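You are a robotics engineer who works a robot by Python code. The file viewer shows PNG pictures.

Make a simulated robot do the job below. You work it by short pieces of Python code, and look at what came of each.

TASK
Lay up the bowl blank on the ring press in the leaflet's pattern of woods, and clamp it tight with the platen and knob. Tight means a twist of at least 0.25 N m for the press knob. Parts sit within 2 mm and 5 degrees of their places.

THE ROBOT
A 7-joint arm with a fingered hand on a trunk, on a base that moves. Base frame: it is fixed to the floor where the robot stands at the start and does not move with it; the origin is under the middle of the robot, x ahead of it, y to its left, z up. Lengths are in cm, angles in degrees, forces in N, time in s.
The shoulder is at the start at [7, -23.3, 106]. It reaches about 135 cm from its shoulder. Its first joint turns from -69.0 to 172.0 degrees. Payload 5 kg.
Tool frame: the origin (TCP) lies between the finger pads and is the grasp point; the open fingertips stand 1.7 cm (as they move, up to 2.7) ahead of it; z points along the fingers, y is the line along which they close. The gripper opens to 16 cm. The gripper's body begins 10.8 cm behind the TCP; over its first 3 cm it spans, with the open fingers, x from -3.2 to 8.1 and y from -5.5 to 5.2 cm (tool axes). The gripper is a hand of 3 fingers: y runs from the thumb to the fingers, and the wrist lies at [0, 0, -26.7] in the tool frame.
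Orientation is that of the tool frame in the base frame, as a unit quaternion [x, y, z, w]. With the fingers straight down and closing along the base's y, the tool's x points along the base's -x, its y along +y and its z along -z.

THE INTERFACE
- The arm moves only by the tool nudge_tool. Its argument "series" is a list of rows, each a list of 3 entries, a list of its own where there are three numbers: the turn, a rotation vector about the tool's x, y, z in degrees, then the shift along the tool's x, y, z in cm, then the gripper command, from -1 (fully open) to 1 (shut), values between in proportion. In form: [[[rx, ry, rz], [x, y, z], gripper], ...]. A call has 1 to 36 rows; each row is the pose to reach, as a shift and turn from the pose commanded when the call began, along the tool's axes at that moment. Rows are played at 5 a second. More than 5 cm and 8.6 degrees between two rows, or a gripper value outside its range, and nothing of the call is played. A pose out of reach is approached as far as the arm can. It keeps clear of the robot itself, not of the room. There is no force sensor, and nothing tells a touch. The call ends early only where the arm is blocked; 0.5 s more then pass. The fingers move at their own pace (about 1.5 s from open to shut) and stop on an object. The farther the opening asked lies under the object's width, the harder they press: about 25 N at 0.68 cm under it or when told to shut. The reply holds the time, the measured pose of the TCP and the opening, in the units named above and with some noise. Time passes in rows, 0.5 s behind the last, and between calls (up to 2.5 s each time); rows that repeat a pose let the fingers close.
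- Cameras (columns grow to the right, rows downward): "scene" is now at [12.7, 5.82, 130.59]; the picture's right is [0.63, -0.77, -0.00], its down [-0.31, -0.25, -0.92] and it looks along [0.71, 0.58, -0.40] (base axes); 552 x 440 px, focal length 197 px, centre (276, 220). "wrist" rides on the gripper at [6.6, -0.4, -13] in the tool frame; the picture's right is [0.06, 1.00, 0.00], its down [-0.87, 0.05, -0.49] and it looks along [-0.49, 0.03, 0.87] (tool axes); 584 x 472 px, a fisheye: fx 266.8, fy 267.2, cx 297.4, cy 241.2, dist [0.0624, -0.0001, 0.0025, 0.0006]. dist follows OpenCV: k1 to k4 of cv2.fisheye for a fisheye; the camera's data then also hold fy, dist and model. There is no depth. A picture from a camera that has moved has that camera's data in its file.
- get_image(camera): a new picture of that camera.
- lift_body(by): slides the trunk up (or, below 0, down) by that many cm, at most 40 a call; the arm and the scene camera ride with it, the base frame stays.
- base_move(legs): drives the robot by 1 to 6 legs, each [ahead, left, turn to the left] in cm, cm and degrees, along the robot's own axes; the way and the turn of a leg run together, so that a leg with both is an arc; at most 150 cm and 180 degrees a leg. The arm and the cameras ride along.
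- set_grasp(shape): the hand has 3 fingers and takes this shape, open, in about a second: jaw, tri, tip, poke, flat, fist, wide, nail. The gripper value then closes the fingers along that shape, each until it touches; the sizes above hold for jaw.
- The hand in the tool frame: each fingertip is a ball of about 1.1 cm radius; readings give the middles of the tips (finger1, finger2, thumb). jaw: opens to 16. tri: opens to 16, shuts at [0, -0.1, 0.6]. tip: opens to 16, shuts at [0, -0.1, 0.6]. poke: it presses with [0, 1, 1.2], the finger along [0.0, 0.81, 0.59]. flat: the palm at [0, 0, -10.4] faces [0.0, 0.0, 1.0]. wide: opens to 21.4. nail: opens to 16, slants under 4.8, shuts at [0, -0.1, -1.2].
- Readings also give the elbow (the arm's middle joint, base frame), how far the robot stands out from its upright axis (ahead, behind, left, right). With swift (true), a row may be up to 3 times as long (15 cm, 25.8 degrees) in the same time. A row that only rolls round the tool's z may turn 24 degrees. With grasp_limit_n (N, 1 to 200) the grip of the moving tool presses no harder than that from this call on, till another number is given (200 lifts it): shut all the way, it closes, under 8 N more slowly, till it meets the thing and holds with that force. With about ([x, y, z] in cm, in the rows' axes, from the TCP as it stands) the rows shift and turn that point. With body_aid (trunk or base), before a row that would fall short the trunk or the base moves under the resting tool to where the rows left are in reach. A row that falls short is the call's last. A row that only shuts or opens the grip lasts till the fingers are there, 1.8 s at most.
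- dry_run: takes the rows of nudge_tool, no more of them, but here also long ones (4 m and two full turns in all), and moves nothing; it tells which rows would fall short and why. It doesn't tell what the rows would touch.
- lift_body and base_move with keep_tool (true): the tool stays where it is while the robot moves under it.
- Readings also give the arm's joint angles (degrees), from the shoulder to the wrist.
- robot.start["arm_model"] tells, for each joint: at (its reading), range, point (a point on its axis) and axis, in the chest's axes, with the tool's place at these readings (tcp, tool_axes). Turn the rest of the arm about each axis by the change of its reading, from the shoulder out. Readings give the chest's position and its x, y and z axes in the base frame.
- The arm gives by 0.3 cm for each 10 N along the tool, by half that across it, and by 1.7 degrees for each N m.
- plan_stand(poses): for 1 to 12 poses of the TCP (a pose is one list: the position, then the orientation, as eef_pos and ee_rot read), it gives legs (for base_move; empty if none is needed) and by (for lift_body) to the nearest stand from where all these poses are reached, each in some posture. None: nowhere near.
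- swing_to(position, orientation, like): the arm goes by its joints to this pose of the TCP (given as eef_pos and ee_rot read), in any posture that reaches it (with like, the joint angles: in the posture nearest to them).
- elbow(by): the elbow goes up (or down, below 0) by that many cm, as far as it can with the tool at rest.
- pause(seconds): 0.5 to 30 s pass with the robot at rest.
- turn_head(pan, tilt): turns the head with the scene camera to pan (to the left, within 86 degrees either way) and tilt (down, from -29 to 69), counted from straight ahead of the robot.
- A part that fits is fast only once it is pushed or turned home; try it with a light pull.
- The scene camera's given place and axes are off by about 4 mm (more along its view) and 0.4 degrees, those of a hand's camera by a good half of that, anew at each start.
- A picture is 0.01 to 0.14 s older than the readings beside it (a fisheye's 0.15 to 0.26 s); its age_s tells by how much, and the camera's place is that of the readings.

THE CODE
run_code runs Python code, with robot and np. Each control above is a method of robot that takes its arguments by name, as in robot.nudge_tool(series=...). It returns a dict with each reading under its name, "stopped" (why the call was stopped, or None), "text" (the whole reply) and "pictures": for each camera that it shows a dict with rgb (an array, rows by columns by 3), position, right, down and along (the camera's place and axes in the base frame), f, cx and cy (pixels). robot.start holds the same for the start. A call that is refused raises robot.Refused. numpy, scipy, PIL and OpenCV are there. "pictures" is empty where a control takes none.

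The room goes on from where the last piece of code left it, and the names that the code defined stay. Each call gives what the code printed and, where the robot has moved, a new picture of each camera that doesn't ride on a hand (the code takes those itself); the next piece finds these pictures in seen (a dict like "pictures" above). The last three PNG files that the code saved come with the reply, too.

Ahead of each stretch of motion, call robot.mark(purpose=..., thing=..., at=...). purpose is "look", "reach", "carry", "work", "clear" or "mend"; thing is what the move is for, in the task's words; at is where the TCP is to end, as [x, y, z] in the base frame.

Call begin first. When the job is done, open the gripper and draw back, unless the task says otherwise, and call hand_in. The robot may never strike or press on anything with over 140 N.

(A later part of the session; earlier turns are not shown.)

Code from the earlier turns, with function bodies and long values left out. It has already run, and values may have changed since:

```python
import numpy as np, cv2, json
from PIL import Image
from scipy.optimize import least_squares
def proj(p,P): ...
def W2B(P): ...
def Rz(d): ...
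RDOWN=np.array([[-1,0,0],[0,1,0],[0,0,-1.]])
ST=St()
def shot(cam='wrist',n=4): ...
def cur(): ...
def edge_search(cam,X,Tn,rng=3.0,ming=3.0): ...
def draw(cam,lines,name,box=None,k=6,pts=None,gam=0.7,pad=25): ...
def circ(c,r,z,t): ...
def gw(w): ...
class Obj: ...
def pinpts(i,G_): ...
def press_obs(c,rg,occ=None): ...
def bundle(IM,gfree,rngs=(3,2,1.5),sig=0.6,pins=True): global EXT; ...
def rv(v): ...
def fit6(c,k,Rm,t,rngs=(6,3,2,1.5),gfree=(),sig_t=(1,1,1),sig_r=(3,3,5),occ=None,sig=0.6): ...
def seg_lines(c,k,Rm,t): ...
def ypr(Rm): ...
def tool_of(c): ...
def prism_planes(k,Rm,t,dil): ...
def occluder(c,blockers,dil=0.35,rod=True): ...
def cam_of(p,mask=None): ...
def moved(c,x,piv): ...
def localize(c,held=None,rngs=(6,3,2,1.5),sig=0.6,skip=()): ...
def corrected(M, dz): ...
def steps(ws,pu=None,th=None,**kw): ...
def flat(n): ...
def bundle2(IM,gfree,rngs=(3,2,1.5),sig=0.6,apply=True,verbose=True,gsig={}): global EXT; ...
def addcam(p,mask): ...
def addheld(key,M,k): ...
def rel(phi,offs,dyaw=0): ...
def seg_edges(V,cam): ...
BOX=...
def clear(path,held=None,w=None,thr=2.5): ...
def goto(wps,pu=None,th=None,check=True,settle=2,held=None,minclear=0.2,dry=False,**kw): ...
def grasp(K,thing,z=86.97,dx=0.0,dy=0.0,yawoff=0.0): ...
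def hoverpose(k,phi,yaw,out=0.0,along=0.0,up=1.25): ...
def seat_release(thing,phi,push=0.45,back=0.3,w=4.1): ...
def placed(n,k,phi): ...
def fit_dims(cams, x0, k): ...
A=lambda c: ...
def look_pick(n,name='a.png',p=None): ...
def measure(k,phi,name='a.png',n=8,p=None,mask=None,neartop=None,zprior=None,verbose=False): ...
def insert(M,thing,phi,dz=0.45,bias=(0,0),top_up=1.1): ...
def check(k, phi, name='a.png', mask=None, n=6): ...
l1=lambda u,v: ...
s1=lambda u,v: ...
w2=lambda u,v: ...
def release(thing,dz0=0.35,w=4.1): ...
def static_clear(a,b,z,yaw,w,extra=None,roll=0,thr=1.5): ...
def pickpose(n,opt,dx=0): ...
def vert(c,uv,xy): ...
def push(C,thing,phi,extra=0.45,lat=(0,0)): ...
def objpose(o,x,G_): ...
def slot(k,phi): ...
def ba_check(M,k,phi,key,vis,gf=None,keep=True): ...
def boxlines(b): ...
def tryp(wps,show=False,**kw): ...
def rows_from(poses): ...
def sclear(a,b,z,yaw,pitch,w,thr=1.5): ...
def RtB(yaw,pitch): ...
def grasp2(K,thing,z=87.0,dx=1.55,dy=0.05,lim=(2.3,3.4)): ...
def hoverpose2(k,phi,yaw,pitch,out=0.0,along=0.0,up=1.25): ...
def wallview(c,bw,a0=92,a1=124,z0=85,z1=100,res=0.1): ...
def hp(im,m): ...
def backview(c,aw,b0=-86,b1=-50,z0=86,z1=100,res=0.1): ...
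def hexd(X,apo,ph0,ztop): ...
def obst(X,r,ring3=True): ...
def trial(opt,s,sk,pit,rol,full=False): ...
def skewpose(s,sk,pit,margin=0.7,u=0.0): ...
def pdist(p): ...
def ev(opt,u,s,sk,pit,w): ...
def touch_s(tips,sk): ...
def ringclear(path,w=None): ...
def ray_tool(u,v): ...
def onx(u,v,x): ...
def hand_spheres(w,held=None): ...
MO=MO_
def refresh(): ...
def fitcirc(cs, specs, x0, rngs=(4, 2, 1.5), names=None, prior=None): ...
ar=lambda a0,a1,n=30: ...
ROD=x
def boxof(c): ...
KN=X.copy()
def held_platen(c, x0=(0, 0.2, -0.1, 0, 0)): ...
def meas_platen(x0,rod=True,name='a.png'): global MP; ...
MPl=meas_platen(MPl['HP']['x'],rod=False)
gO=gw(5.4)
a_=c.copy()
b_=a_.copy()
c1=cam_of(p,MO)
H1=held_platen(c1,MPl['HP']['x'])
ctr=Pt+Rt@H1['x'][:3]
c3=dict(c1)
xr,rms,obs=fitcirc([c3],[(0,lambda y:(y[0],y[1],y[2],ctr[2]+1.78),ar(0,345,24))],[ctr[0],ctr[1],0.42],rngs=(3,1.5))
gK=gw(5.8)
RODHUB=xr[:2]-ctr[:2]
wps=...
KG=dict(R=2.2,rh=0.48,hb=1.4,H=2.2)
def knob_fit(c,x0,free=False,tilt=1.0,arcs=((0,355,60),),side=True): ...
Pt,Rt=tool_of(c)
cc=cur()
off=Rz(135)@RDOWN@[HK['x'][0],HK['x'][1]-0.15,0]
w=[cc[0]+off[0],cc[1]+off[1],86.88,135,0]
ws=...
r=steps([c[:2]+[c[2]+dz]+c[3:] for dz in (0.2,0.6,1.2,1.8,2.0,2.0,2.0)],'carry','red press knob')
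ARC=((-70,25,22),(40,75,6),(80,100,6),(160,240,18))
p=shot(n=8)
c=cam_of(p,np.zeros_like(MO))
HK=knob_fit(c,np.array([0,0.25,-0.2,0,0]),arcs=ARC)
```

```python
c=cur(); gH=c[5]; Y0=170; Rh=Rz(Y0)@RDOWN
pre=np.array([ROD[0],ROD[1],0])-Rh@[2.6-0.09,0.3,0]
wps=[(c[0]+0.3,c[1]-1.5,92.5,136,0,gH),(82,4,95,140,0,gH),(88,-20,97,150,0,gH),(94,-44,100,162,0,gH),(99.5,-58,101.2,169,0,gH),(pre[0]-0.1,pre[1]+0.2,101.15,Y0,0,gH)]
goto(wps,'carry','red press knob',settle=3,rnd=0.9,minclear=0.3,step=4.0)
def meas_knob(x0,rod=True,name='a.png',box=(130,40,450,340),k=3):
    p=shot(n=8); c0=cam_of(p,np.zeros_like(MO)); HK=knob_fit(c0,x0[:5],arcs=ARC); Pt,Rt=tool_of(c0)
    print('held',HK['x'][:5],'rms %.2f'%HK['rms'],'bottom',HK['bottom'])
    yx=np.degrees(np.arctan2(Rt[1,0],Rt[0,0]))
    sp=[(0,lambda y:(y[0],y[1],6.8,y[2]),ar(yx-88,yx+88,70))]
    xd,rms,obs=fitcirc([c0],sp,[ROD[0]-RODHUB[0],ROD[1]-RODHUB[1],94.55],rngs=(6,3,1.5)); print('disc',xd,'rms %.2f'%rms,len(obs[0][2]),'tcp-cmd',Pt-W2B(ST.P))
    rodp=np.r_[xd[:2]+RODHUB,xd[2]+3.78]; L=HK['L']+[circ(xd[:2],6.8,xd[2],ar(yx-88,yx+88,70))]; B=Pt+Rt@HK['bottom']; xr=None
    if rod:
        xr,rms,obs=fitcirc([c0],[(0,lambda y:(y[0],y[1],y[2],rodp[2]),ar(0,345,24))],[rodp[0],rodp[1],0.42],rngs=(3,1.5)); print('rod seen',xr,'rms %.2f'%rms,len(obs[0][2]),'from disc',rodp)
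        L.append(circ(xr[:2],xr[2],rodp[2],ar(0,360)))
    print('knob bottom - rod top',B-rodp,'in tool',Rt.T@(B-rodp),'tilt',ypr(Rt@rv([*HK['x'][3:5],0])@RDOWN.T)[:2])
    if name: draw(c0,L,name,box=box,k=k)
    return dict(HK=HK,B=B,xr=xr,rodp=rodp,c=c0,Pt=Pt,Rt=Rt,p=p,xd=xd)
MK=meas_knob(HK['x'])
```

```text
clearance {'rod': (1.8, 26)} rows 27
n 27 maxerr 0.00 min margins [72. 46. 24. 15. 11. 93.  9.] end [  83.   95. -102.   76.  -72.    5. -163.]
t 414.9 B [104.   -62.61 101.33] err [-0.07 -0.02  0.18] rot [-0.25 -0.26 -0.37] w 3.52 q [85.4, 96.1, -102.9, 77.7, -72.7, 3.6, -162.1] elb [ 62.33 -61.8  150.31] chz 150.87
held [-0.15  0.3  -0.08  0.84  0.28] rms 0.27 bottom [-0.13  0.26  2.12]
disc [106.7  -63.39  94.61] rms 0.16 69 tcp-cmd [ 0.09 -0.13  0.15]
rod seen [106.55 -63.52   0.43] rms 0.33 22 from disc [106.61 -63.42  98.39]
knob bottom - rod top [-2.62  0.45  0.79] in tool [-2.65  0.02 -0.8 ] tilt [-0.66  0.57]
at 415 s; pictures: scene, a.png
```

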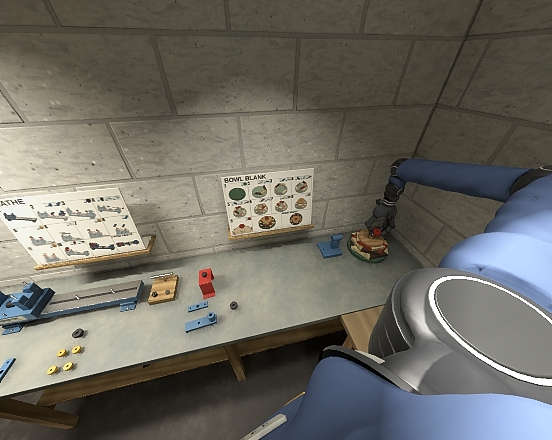

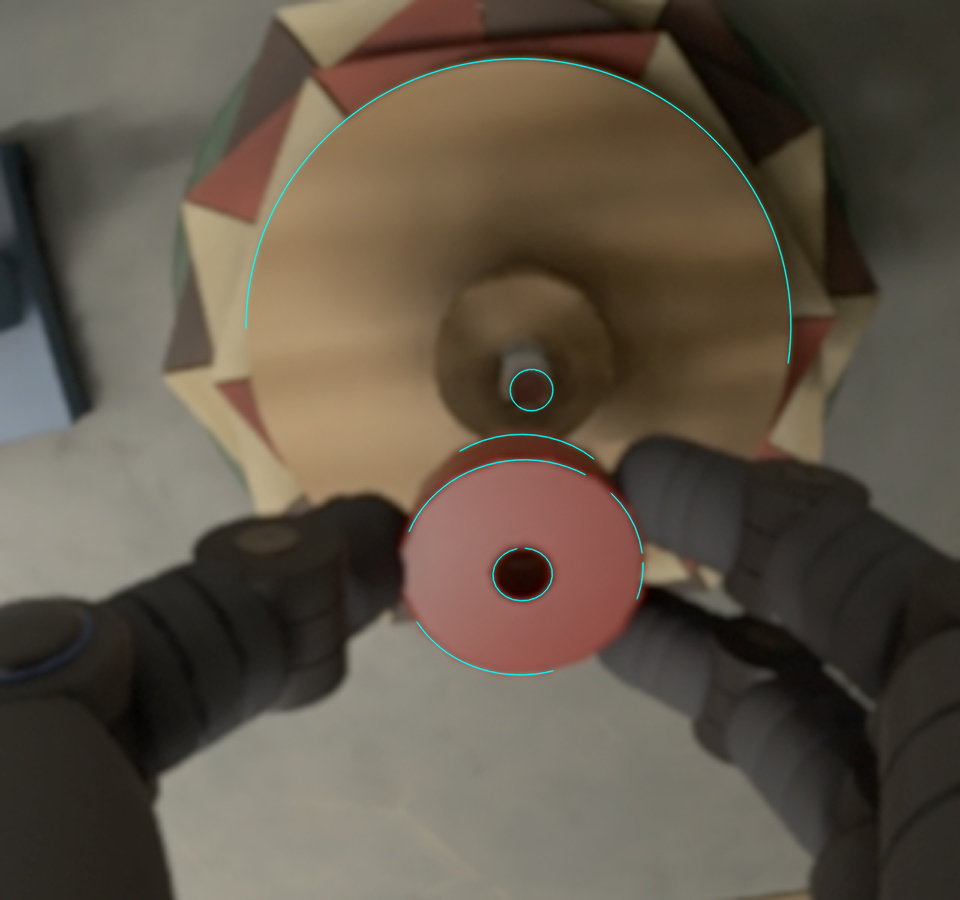

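```python
c0=MK['c']; rp=MK['rodp']
L=[circ(rp[:2],0.41,rp[2],ar(0,360)),circ(rp[:2],0.41,rp[2]-1.78,ar(0,360)),circ(MK['xd'][:2],1.97,rp[2]-1.78,ar(0,360))]
cc_=dict(c0); im=c0['rgb'].astype(float); cc_['rgb']=np.clip((im-20)*3.0,0,255).astype(np.uint8)
A_=draw(cc_,L,None,box=(270,125,340,195),k=10,gam=0.9); B_=draw(cc_,[],None,box=(270,125,340,195),k=10,gam=0.9)
Image.fromarray(np.hstack([A_,B_])).save('a.png')
```

```text
at 415 s; pictures: a.png
```

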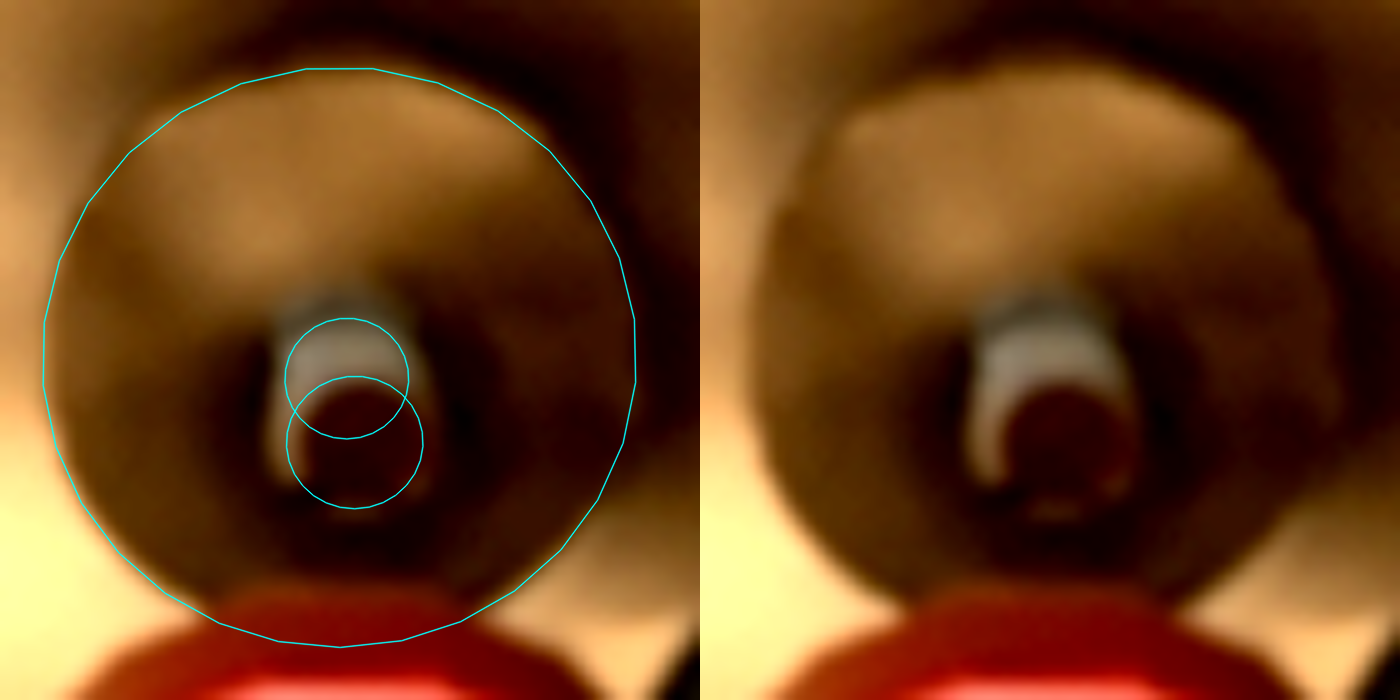

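```python
RODHUB=RODHUB+(Rh@[-0.02,0.03,0])[:2]
c=np.array(cur()); d=MK['rodp']+Rh@[-0.02,0.03,0]-MK['B']; d[2]=-0.45; print(d)
tg=c.copy(); tg[:3]+=d
steps([c+(tg-c)*f_ for f_ in (0.2,0.6,0.9,1,1,1,1)],'carry','red press knob')
MK=meas_knob(MK['HK']['x'],rod=False)
```

```text
[ 2.59 -0.48 -0.45]
t 416.4 B [106.68 -63.07 100.73] err [0.02 0.   0.03] rot [-0.1  -0.21 -0.37] w 3.52 q [84.5, 93.0, -102.9, 72.8, -72.1, 5.1, -163.7] elb [ 64.96 -60.71 150.12] chz 150.87
held [-0.14  0.3  -0.09  0.88  0.2 ] rms 0.27 bottom [-0.14  0.26  2.11]
disc [106.66 -63.46  94.5 ] rms 0.18 68 tcp-cmd [ 0.11 -0.09  0.02]
knob bottom - rod top [0.05 0.12 0.33] in tool [ 0.03 -0.13 -0.33] tilt [-0.74  0.31]
at 416 s; pictures: scene, a.png
```

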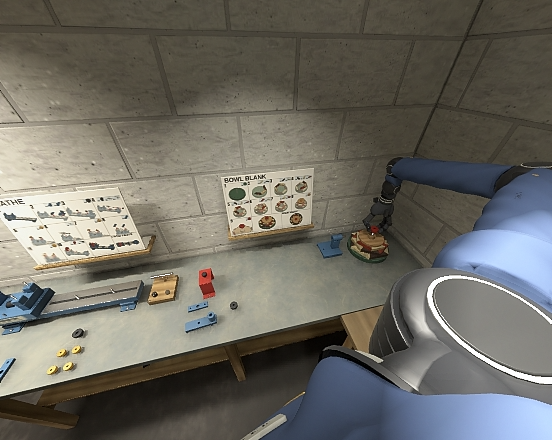

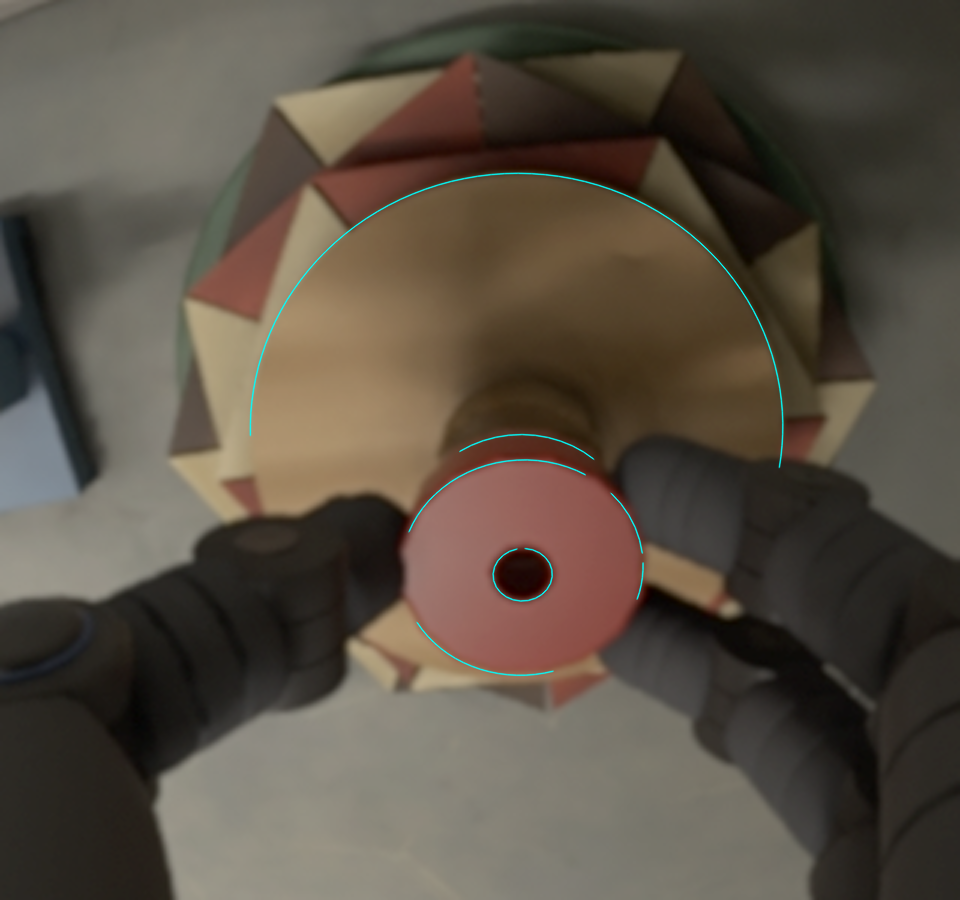

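```python
c=np.array(cur())
r=steps([c+[-0.04,-0.10,dz,0,0,0] for dz in (-0.05,-0.25,-0.5,-0.72,-0.85,-0.85,-0.85,-0.85)],'work','red press knob'); print(r['fingertips'])
MK=meas_knob(MK['HK']['x'],rod=False)
```

```text
t 418.5 B [106.64 -63.19 100.04] err [ 0.02 -0.02  0.19] rot [-0.1  -0.21 -0.37] w 3.48 q [83.8, 92.7, -103.4, 72.3, -71.0, 5.6, -163.7] elb [ 65.18 -60.61 149.96] chz 150.87
[[1.53, 2.86, 0.62], [-1.47, 2.79, 0.57], [-0.04, -2.71, 0.36]]
held [-0.12  0.3  -0.15  0.71 -0.52] rms 0.27 bottom [-0.14  0.27  2.05]
disc [106.58 -63.45  94.48] rms 0.20 68 tcp-cmd [ 0.01 -0.12  0.01]
knob bottom - rod top [-0.   -0.03 -0.46] in tool [0.   0.02 0.46] tilt [-0.66 -0.4 ]
at 418 s; pictures: scene, a.png
```

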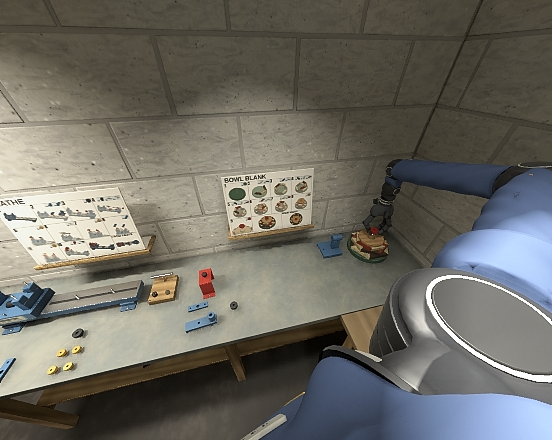

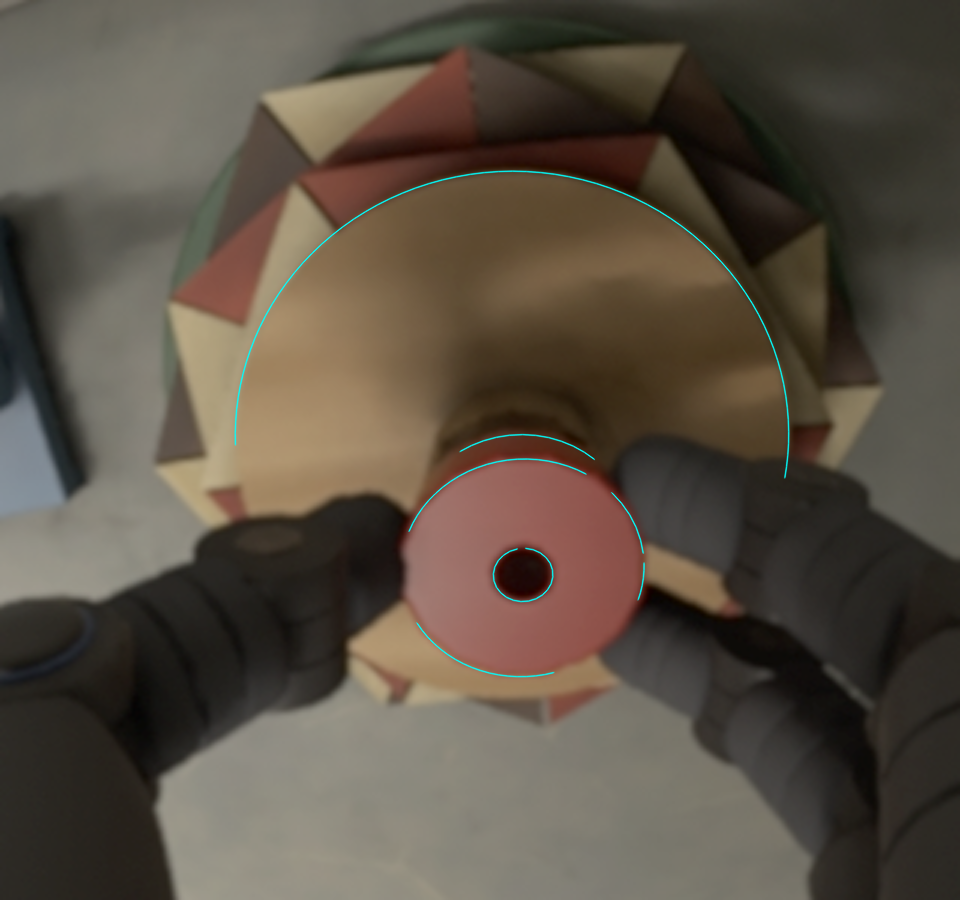

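```python
c=np.array(cur())
r=steps([c+[0,0,dz,0,0,0] for dz in (-0.12,-0.25,-0.3,-0.3,-0.3,-0.3)],'work','red press knob'); print(r['fingertips'])
MK=meas_knob(MK['HK']['x'],rod=False,name=None)
```

```text
t 420.2 B [106.56 -63.1   99.79] err [-0.06  0.07  0.24] rot [-0.1  -0.21 -0.37] w 3.54 q [83.5, 92.6, -103.5, 72.3, -70.7, 5.7, -163.6] elb [ 65.36 -60.53 149.67] chz 150.87
[[1.53, 2.86, 0.62], [-1.47, 2.79, 0.57], [-0.04, -2.71, 0.36]]
held [-0.11  0.3  -0.18  0.67 -0.25] rms 0.26 bottom [-0.12  0.27  2.02]
disc [106.73 -63.48  94.43] rms 0.18 68 tcp-cmd [ 0.17 -0.13  0.  ]
knob bottom - rod top [ 0.03 -0.01 -0.69] in tool [0.03 0.   0.69] tilt [-0.51 -0.12]
at 420 s; pictures: scene
```

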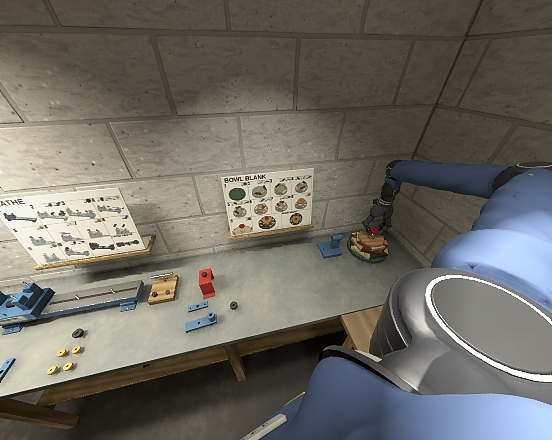

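```python
def rel_h(MK): return MK['Pt'][2]-MK['xd'][2]
h0=rel_h(MK); c=np.array(cur())
r=steps([c+[0,0,dz,0,0,0] for dz in (-0.15,-0.3,-0.4,-0.4,-0.4,-0.4)],'work','red press knob'); print(r['fingertips'])
MK=meas_knob(MK['HK']['x'],rod=False); print('tcp moved',rel_h(MK)-h0)
```

```text
t 421.5 B [106.51 -63.08  99.3 ] err [-0.11  0.09  0.15] rot [-0.31 -0.11 -0.37] w 3.53 q [83.1, 92.5, -103.8, 72.3, -70.1, 5.8, -163.3] elb [ 65.65 -60.26 149.84] chz 150.87
[[1.53, 2.86, 0.62], [-1.47, 2.79, 0.57], [-0.04, -2.71, 0.36]]
held [-0.19  0.31 -0.07  0.67 -0.16] rms 0.26 bottom [-0.19  0.29  2.13]
disc [106.68 -63.45  94.61] rms 0.20 67 tcp-cmd [ 0.05 -0.05  0.16]
knob bottom - rod top [-0.12  0.03 -1.21] in tool [-0.12 -0.01  1.21] tilt [-0.4  -0.02]
tcp moved -0.417859274143737
at 422 s; pictures: scene, a.png
```

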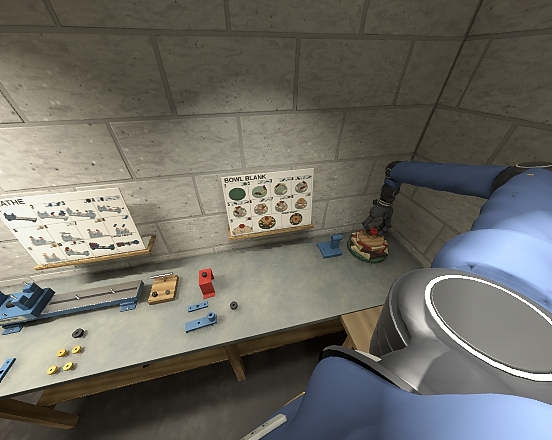

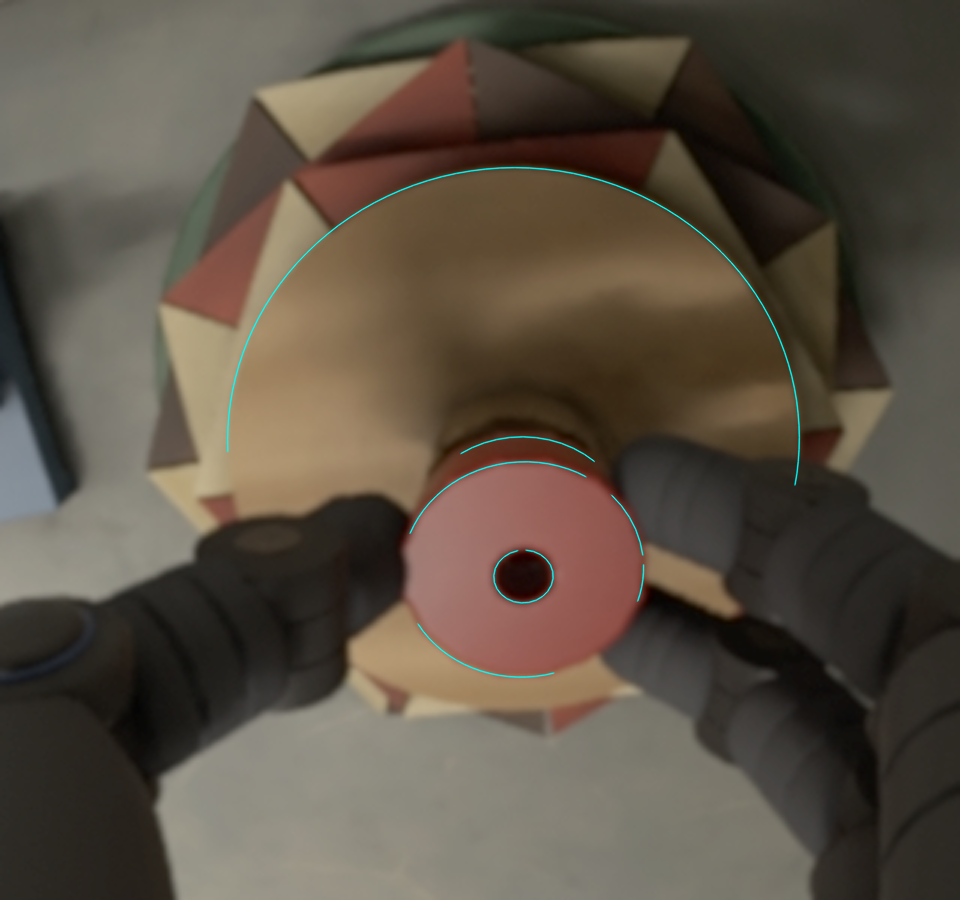

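```python
h0=rel_h(MK); c=np.array(cur())
r=steps([c+[0,0,dz,0,0,0] for dz in (-0.15,-0.3,-0.35,-0.35,-0.35,-0.35)],'work','red press knob'); print(r['fingertips'])
MK=meas_knob(MK['HK']['x'],rod=False); print('tcp moved',rel_h(MK)-h0, rel_h(MK))
```

```text
t 423.0 B [106.56 -63.06  99.25] err [-0.06  0.12  0.45] rot [-0.35 -0.21 -0.4 ] w 3.64 q [82.9, 92.4, -103.9, 72.1, -69.8, 6.0, -163.4] elb [ 65.41 -60.09 149.95] chz 150.87
[[1.52, 2.67, 0.66], [-1.5, 2.78, 0.45], [-0.04, -2.71, 0.36]]
held [-0.18  0.3  -0.18  0.59 -0.22] rms 0.25 bottom [-0.19  0.27  2.02]
disc [106.6  -63.45  94.47] rms 0.19 67 tcp-cmd [-0.02 -0.09  0.29]
knob bottom - rod top [-0.11  0.01 -1.17] in tool [-0.12  0.01  1.17] tilt [-0.44 -0.04]
tcp moved -0.07199681393834112 4.626928379751277
at 423 s; pictures: scene, a.png
```

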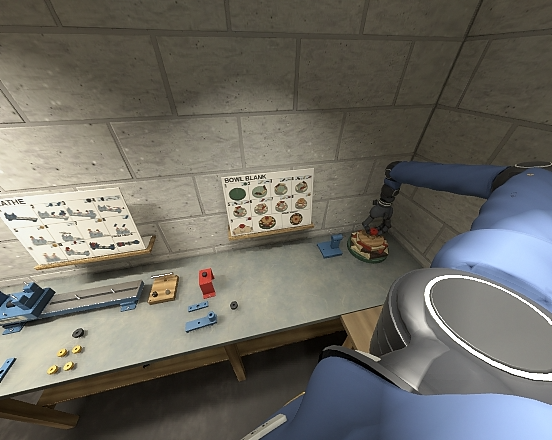

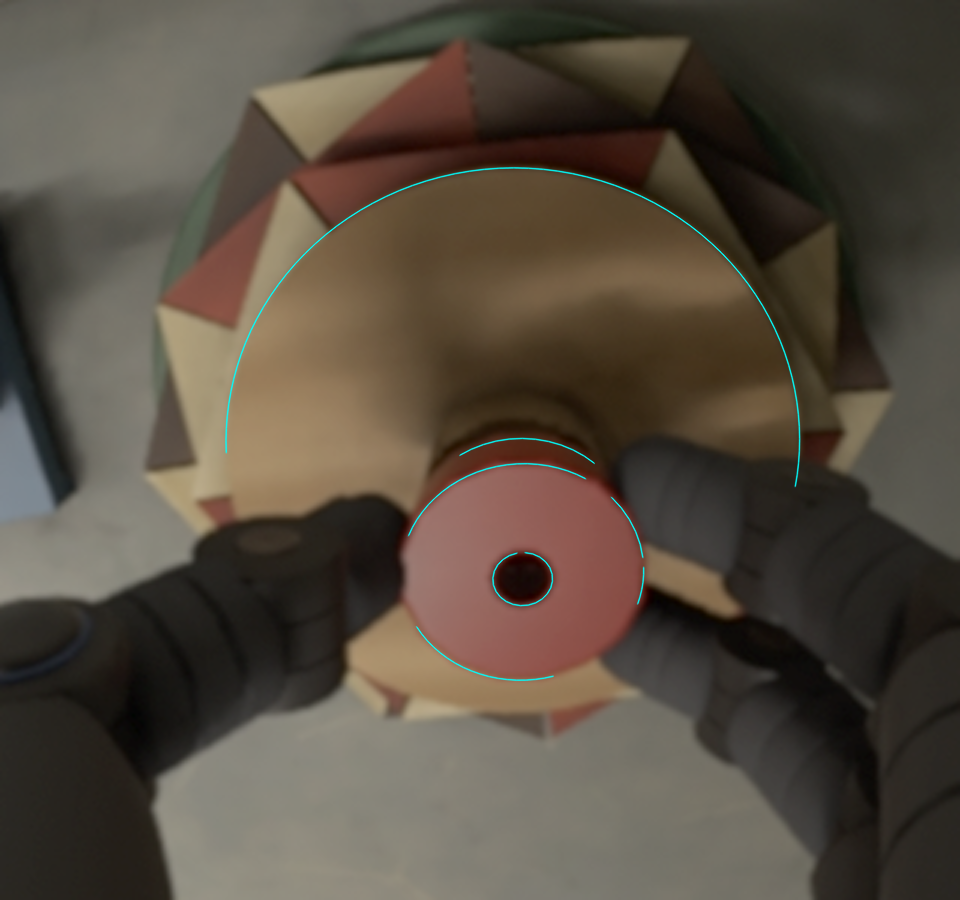

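```python
def turn(dyaw,off,dz=0.0,rate=8.3,hold=3,pu='work',ease=True):
    c=np.array(cur()); ax=c[:3]+Rz(c[3])@RDOWN@np.r_[off,0]; n=int(np.ceil(abs(dyaw)/rate))
    fs=list(np.arange(1,n+1)/n)+[1]*hold; ws=[]
    for f_ in fs:
        y_=c[3]+dyaw*f_; P=ax-Rz(y_)@RDOWN@np.r_[off,0]; ws.append([P[0],P[1],c[2]+dz*f_,y_,0,c[5]])
    return steps(ws,pu,'red press knob')
def knob_gap(MK): return MK['B'][2]-(MK['xd'][2]+2.0)
def knob_top(MK): return (MK['Pt']+MK['Rt']@MK['HK']['x'][:3])[2]-MK['xd'][2]
print('gap',knob_gap(MK),rel_h(MK))
r=turn(-120,(-0.16,0.29)); print(r['fingertips'])
MK=meas_knob(MK['HK']['x'],rod=False); print('gap',knob_gap(MK),rel_h(MK))
```

```text
gap 0.6054820594357437 4.626928379751277
t 426.7 B [106.68 -63.52  99.2 ] err [0.15 0.22 0.4 ] rot [-0.12  0.11 -0.03] w 3.59 q [77.1, 92.2, -98.4, 71.3, -69.7, 6.7, -44.2] elb [ 65.93 -60.13 150.28] chz 150.95
[[1.52, 2.67, 0.66], [-1.45, 2.8, 0.59], [-0.04, -2.71, 0.36]]
held [-0.19  0.26 -0.16  0.27  0.52] rms 0.22 bottom [-0.17  0.25  2.04]
disc [106.57 -63.47  94.62] rms 0.24 67 tcp-cmd [0.12 0.03 0.4 ]
knob bottom - rod top [ 0.13  0.11 -1.24] in tool [-0.17 -0.03  1.24] tilt [-0.33  0.65]
gap 0.5406265582012253 4.576961800929681
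at 427 s; pictures: scene, a.png
```

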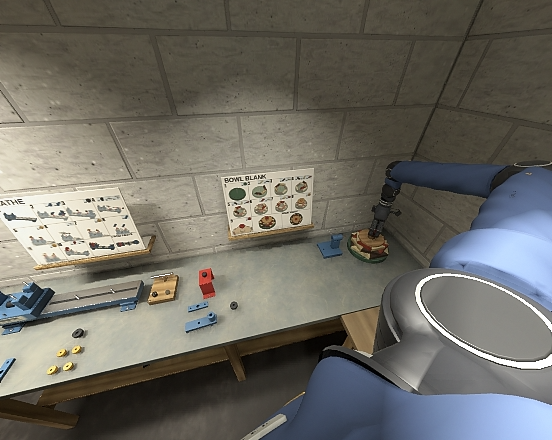

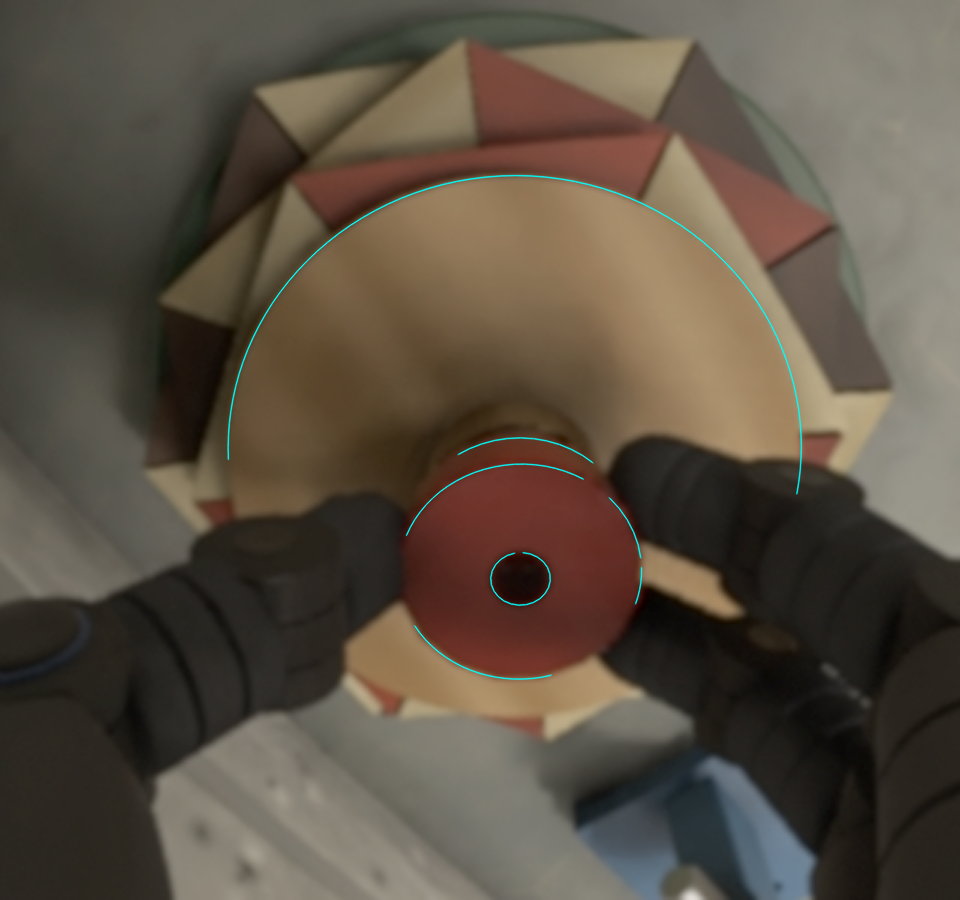

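```python
LOG=[(0,0.605,4.627),(120,knob_gap(MK),rel_h(MK))]
try:
    r=turn(-205,(-0.1,0.27),rate=16)
except robot.Refused as e:
    print('refused',e); r=turn(-205,(-0.1,0.27))
print(r['fingertips'])
MK=meas_knob(MK['HK']['x'],rod=False); print('gap',knob_gap(MK),rel_h(MK)); LOG.append((325,knob_gap(MK),rel_h(MK)))
```

```text
t 430.0 B [106.4  -63.17  99.09] err [0.04 0.03 0.29] rot [-0.15 -0.21  0.17] w 3.59 q [69.2, 92.7, -91.3, 72.7, -68.7, 6.9, 161.6] elb [ 65.11 -60.52 150.25] chz 150.96
[[1.52, 2.67, 0.66], [-1.45, 2.8, 0.59], [-0.04, -2.71, 0.36]]
held [-0.05  0.27 -0.37 -0.93  0.11] rms 0.27 bottom [-0.05  0.31  1.83]
disc [106.7  -63.53  94.42] rms 0.28 66 tcp-cmd [ 0.18 -0.14  0.14]
knob bottom - rod top [ 0.06 -0.05 -1.09] in tool [0.03 0.07 1.09] tilt [1.03 0.21]
gap 0.6884260787556542 4.521143886512846
at 430 s; pictures: scene, a.png
```

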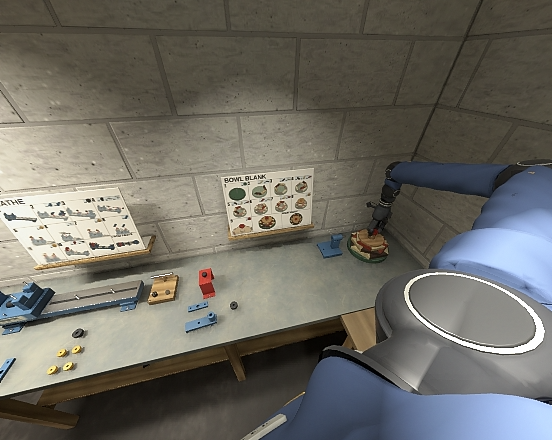

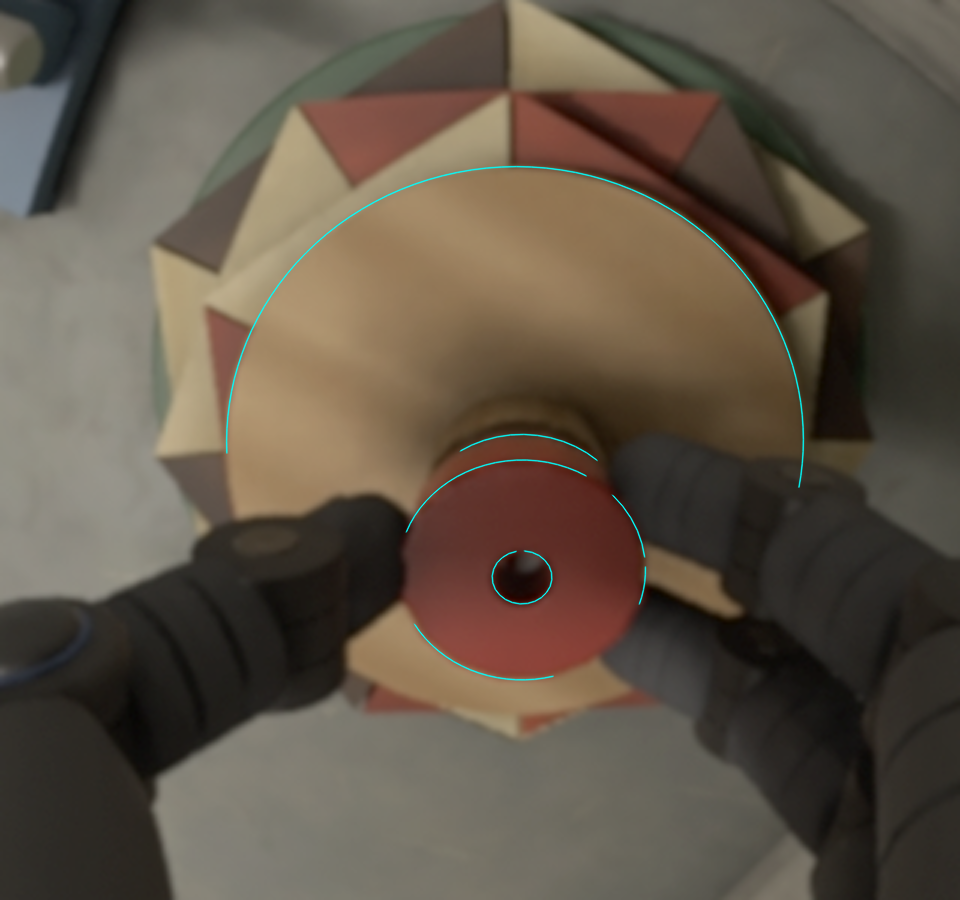

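```python
OFF=(-0.08,0.25)
def rewind(dyaw,dz=0.0,rate=22,wo=5.4):
    c=np.array(cur()); ax=c[:3]+Rz(c[3])@RDOWN@np.r_[OFF,0]; n=int(np.ceil(abs(dyaw)/rate))
    a_=c.copy(); a_[2]+=dz; a_[5]=gw(wo); ws=[a_]
    for f_ in list(np.arange(1,n+1)/n)+[1]*2:
        y_=c[3]+dyaw*f_; P=ax-Rz(y_)@RDOWN@np.r_[OFF,0]; ws.append([P[0],P[1],c[2]+dz,y_,0,gw(wo)])
    return steps(ws,'work','red press knob')
def knob_state(name='a.png'):
    p=shot(n=10); c0=cam_of(p,np.zeros_like(MO)); Pt,Rt=tool_of(c0); yx=np.degrees(np.arctan2(Rt[1,0],Rt[0,0]))
    sp=[(0,lambda y:(y[0],y[1],6.8,y[2]),np.r_[ar(yx-88,yx+88,70),ar(yx+165,yx+195,10)])]
    xd,rms,obs=fitcirc([c0],sp,[ROD[0]-RODHUB[0],ROD[1]-RODHUB[1],94.55],rngs=(6,3,1.5)); ax=xd[:2]+RODHUB
    # knob's top from its hole's place along the rod's axis, and from its size
    xh,r2,o2=fitcirc([c0],[(0,lambda y:(y[0],y[1],y[2],xd[2]+4.7),ar(0,345,24))],[ax[0],ax[1],0.53],rngs=(5,3,1.5))
    v=np.r_[xh[:2],xd[2]+4.7]-c0['position']; s=((ax-c0['position'][:2])@v[:2])/(v[:2]@v[:2]); ztop=c0['position'][2]+s*v[2]
    xk,r3,o3=fitcirc([c0],[(0,lambda y:(y[0],y[1],2.18,y[2]),ar(0,355,60))],[ax[0],ax[1],ztop],rngs=(4,2,1.5))
    print('disc',xd,'| knob top over disc: by hole %.2f by size %.2f'%(ztop-xd[2],xk[2]-xd[2]),'| knob in tool',Rt.T@(np.r_[ax,ztop]-Pt),'| tcp over disc %.2f'%(Pt[2]-xd[2]))
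    if name: draw(c0,[circ(xd[:2],6.8,xd[2],ar(yx-88,yx+88,70)),circ(xk[:2],2.18,xk[2],ar(0,360,60))],name,box=(170,60,440,320),k=4,gam=0.7)
    return dict(c=c0,xd=xd,ztop=ztop-xd[2],zs=xk[2]-xd[2],kt=Rt.T@(np.r_[ax,ztop]-Pt),p=p)
r=rewind(325,dz=0.1)
KS=[knob_state()]
```

```text
t 433.9 B [106.49 -63.29  99.07] err [-0.03 -0.06  0.17] rot [-0.15 -0.05  0.21] w 5.28 q [51.1, 92.6, -74.4, 72.7, -67.7, 7.7, -162.6] elb [ 66.   -60.19 150.94] chz 150.96
disc [106.61 -63.47  94.5 ] | knob top over disc: by hole 4.83 by size 4.65 | knob in tool [-0.13  0.3  -0.39] | tcp over disc 4.44
at 434 s; pictures: scene, a.png
```

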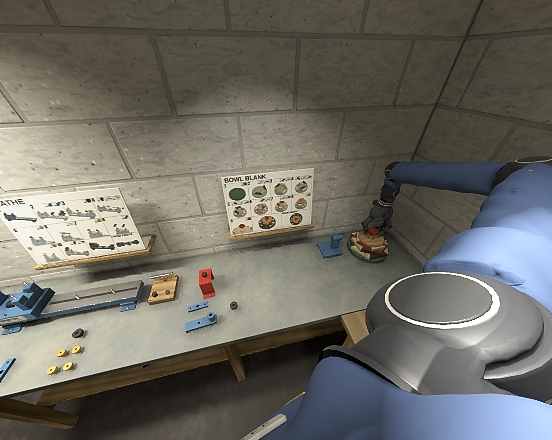

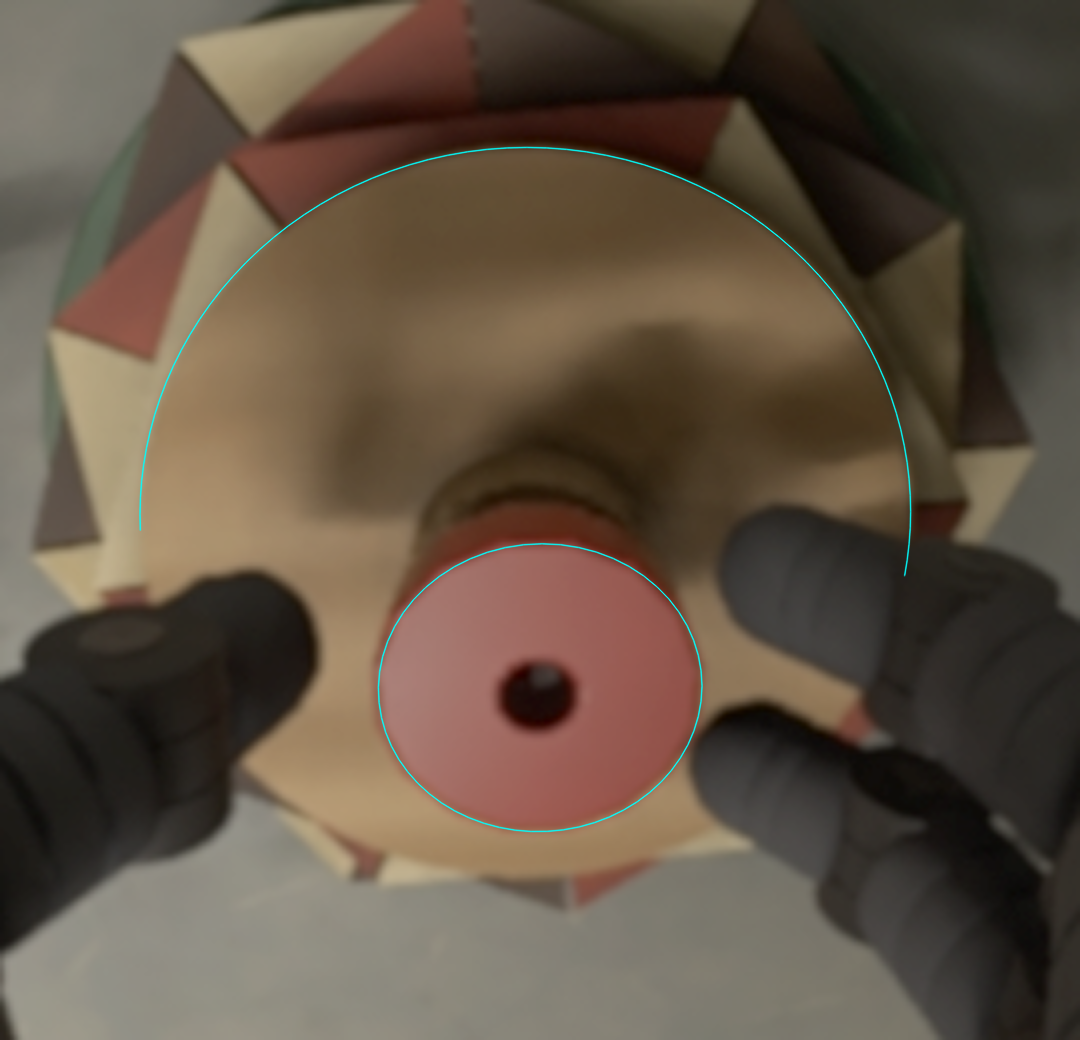

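```python
def stroke(dyaw,dz=-0.13,rate=19,limit=8,wc=3.1,hold=2):
    c=np.array(cur()); ax=c[:3]+Rz(c[3])@RDOWN@np.r_[OFF,0]; n=int(np.ceil(abs(dyaw)/rate)); ws=[]
    for w_ in (4.3,wc,wc):
        a_=c.copy(); a_[5]=gw(w_); ws.append(a_)
    for f_ in list(np.arange(1,n+1)/n)+[1]*hold:
        y_=c[3]+dyaw*f_; P=ax-Rz(y_)@RDOWN@np.r_[OFF,0]; ws.append([P[0],P[1],c[2]+dz*f_,y_,0,gw(wc)])
    return steps(ws,'work','red press knob',grasp_limit_n=limit)
r=stroke(-325); print(r['fingertips'])
pA=shot(n=8)
r=rewind(325)
KS.append(knob_state())
```

```text
t 439.5 B [106.37 -63.14  98.88] err [-0.    0.06  0.11] rot [-0.2   0.26 -0.08] w 3.55 q [45.4, 92.6, -69.3, 72.8, -67.6, 8.2, 162.7] elb [ 65.86 -60.2  151.09] chz 150.88
[[1.51, 2.72, 0.59], [-1.53, 2.9, 0.57], [-0.03, -2.69, 0.42]]
t 444.3 B [106.41 -63.12  98.88] err [-0.12  0.11  0.11] rot [-0.05  0.15  0.21] w 5.45 q [31.2, 92.9, -56.4, 72.9, -66.5, 9.1, -161.9] elb [ 66.07 -60.05 151.78] chz 150.86
disc [106.63 -63.5   94.53] | knob top over disc: by hole 4.71 by size 4.52 | knob in tool [-0.04  0.31 -0.4 ] | tcp over disc 4.31
at 444 s; pictures: scene, a.png
```

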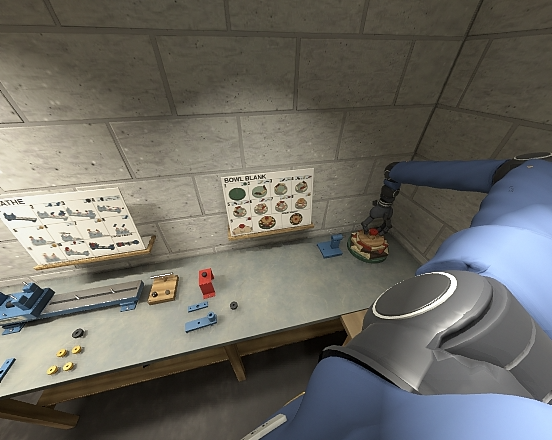

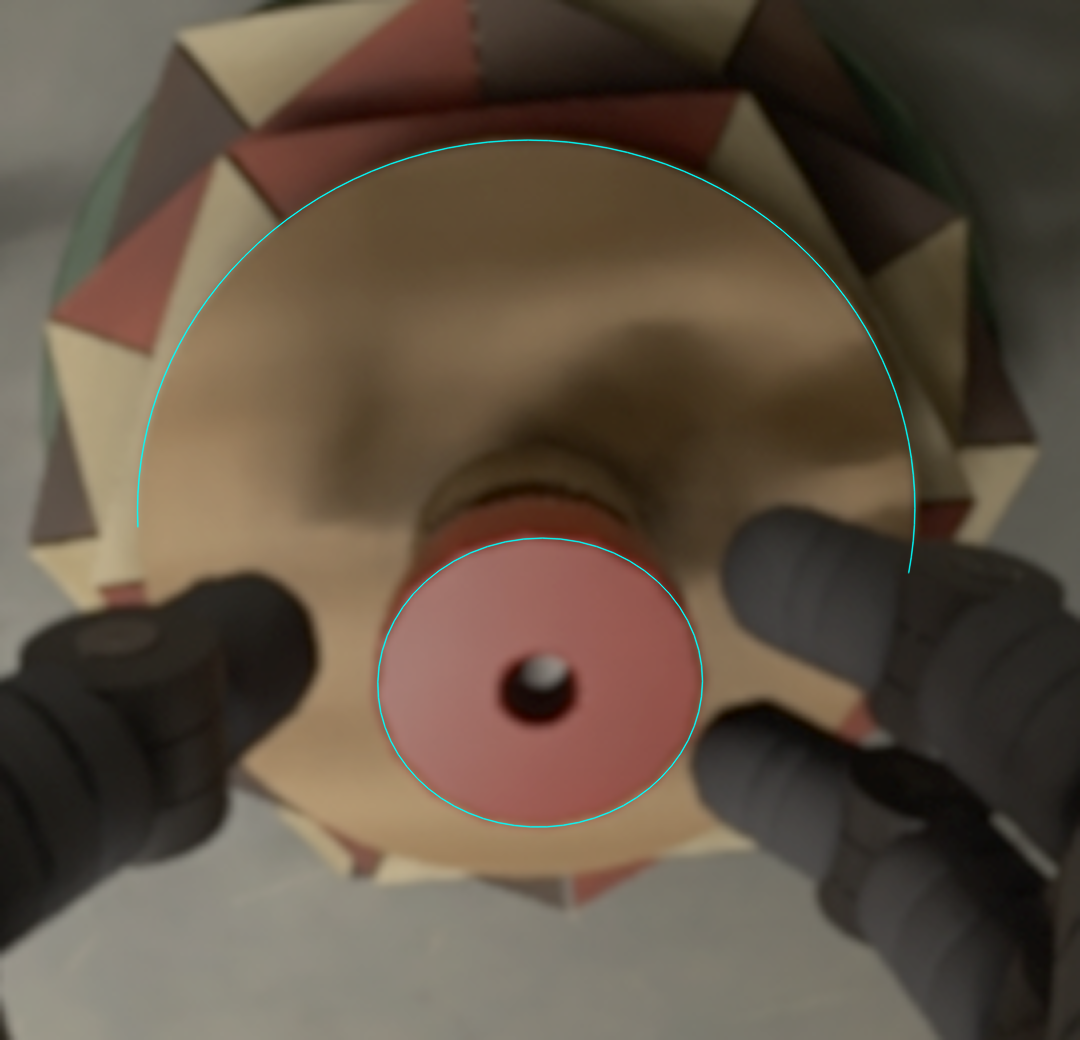

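```python
r=stroke(-325); print(r['fingertips'])
r=rewind(325)
KS.append(knob_state())
```

```text
t 450.1 B [106.44 -63.12  98.7 ] err [0.07 0.08 0.06] rot [ 0.02  0.11 -0.5 ] w 3.45 q [31.6, 93.0, -57.0, 73.0, -66.1, 9.3, 163.7] elb [ 66.07 -60.05 151.78] chz 150.86
[[1.56, 2.83, 0.64], [-1.58, 2.91, 0.68], [0.0, -2.81, 0.53]]
t 455.3 B [106.56 -63.24  98.75] err [ 0.03 -0.01  0.11] rot [ 0.    0.   -0.04] w 5.38 q [33.0, 92.8, -58.1, 72.7, -66.3, 9.1, -161.7] elb [ 66.12 -59.93 151.44] chz 150.86
disc [106.63 -63.58  94.47] | knob top over disc: by hole 4.53 by size 4.35 | knob in tool [-0.09  0.35 -0.32] | tcp over disc 4.21
at 455 s; pictures: scene, a.png
```

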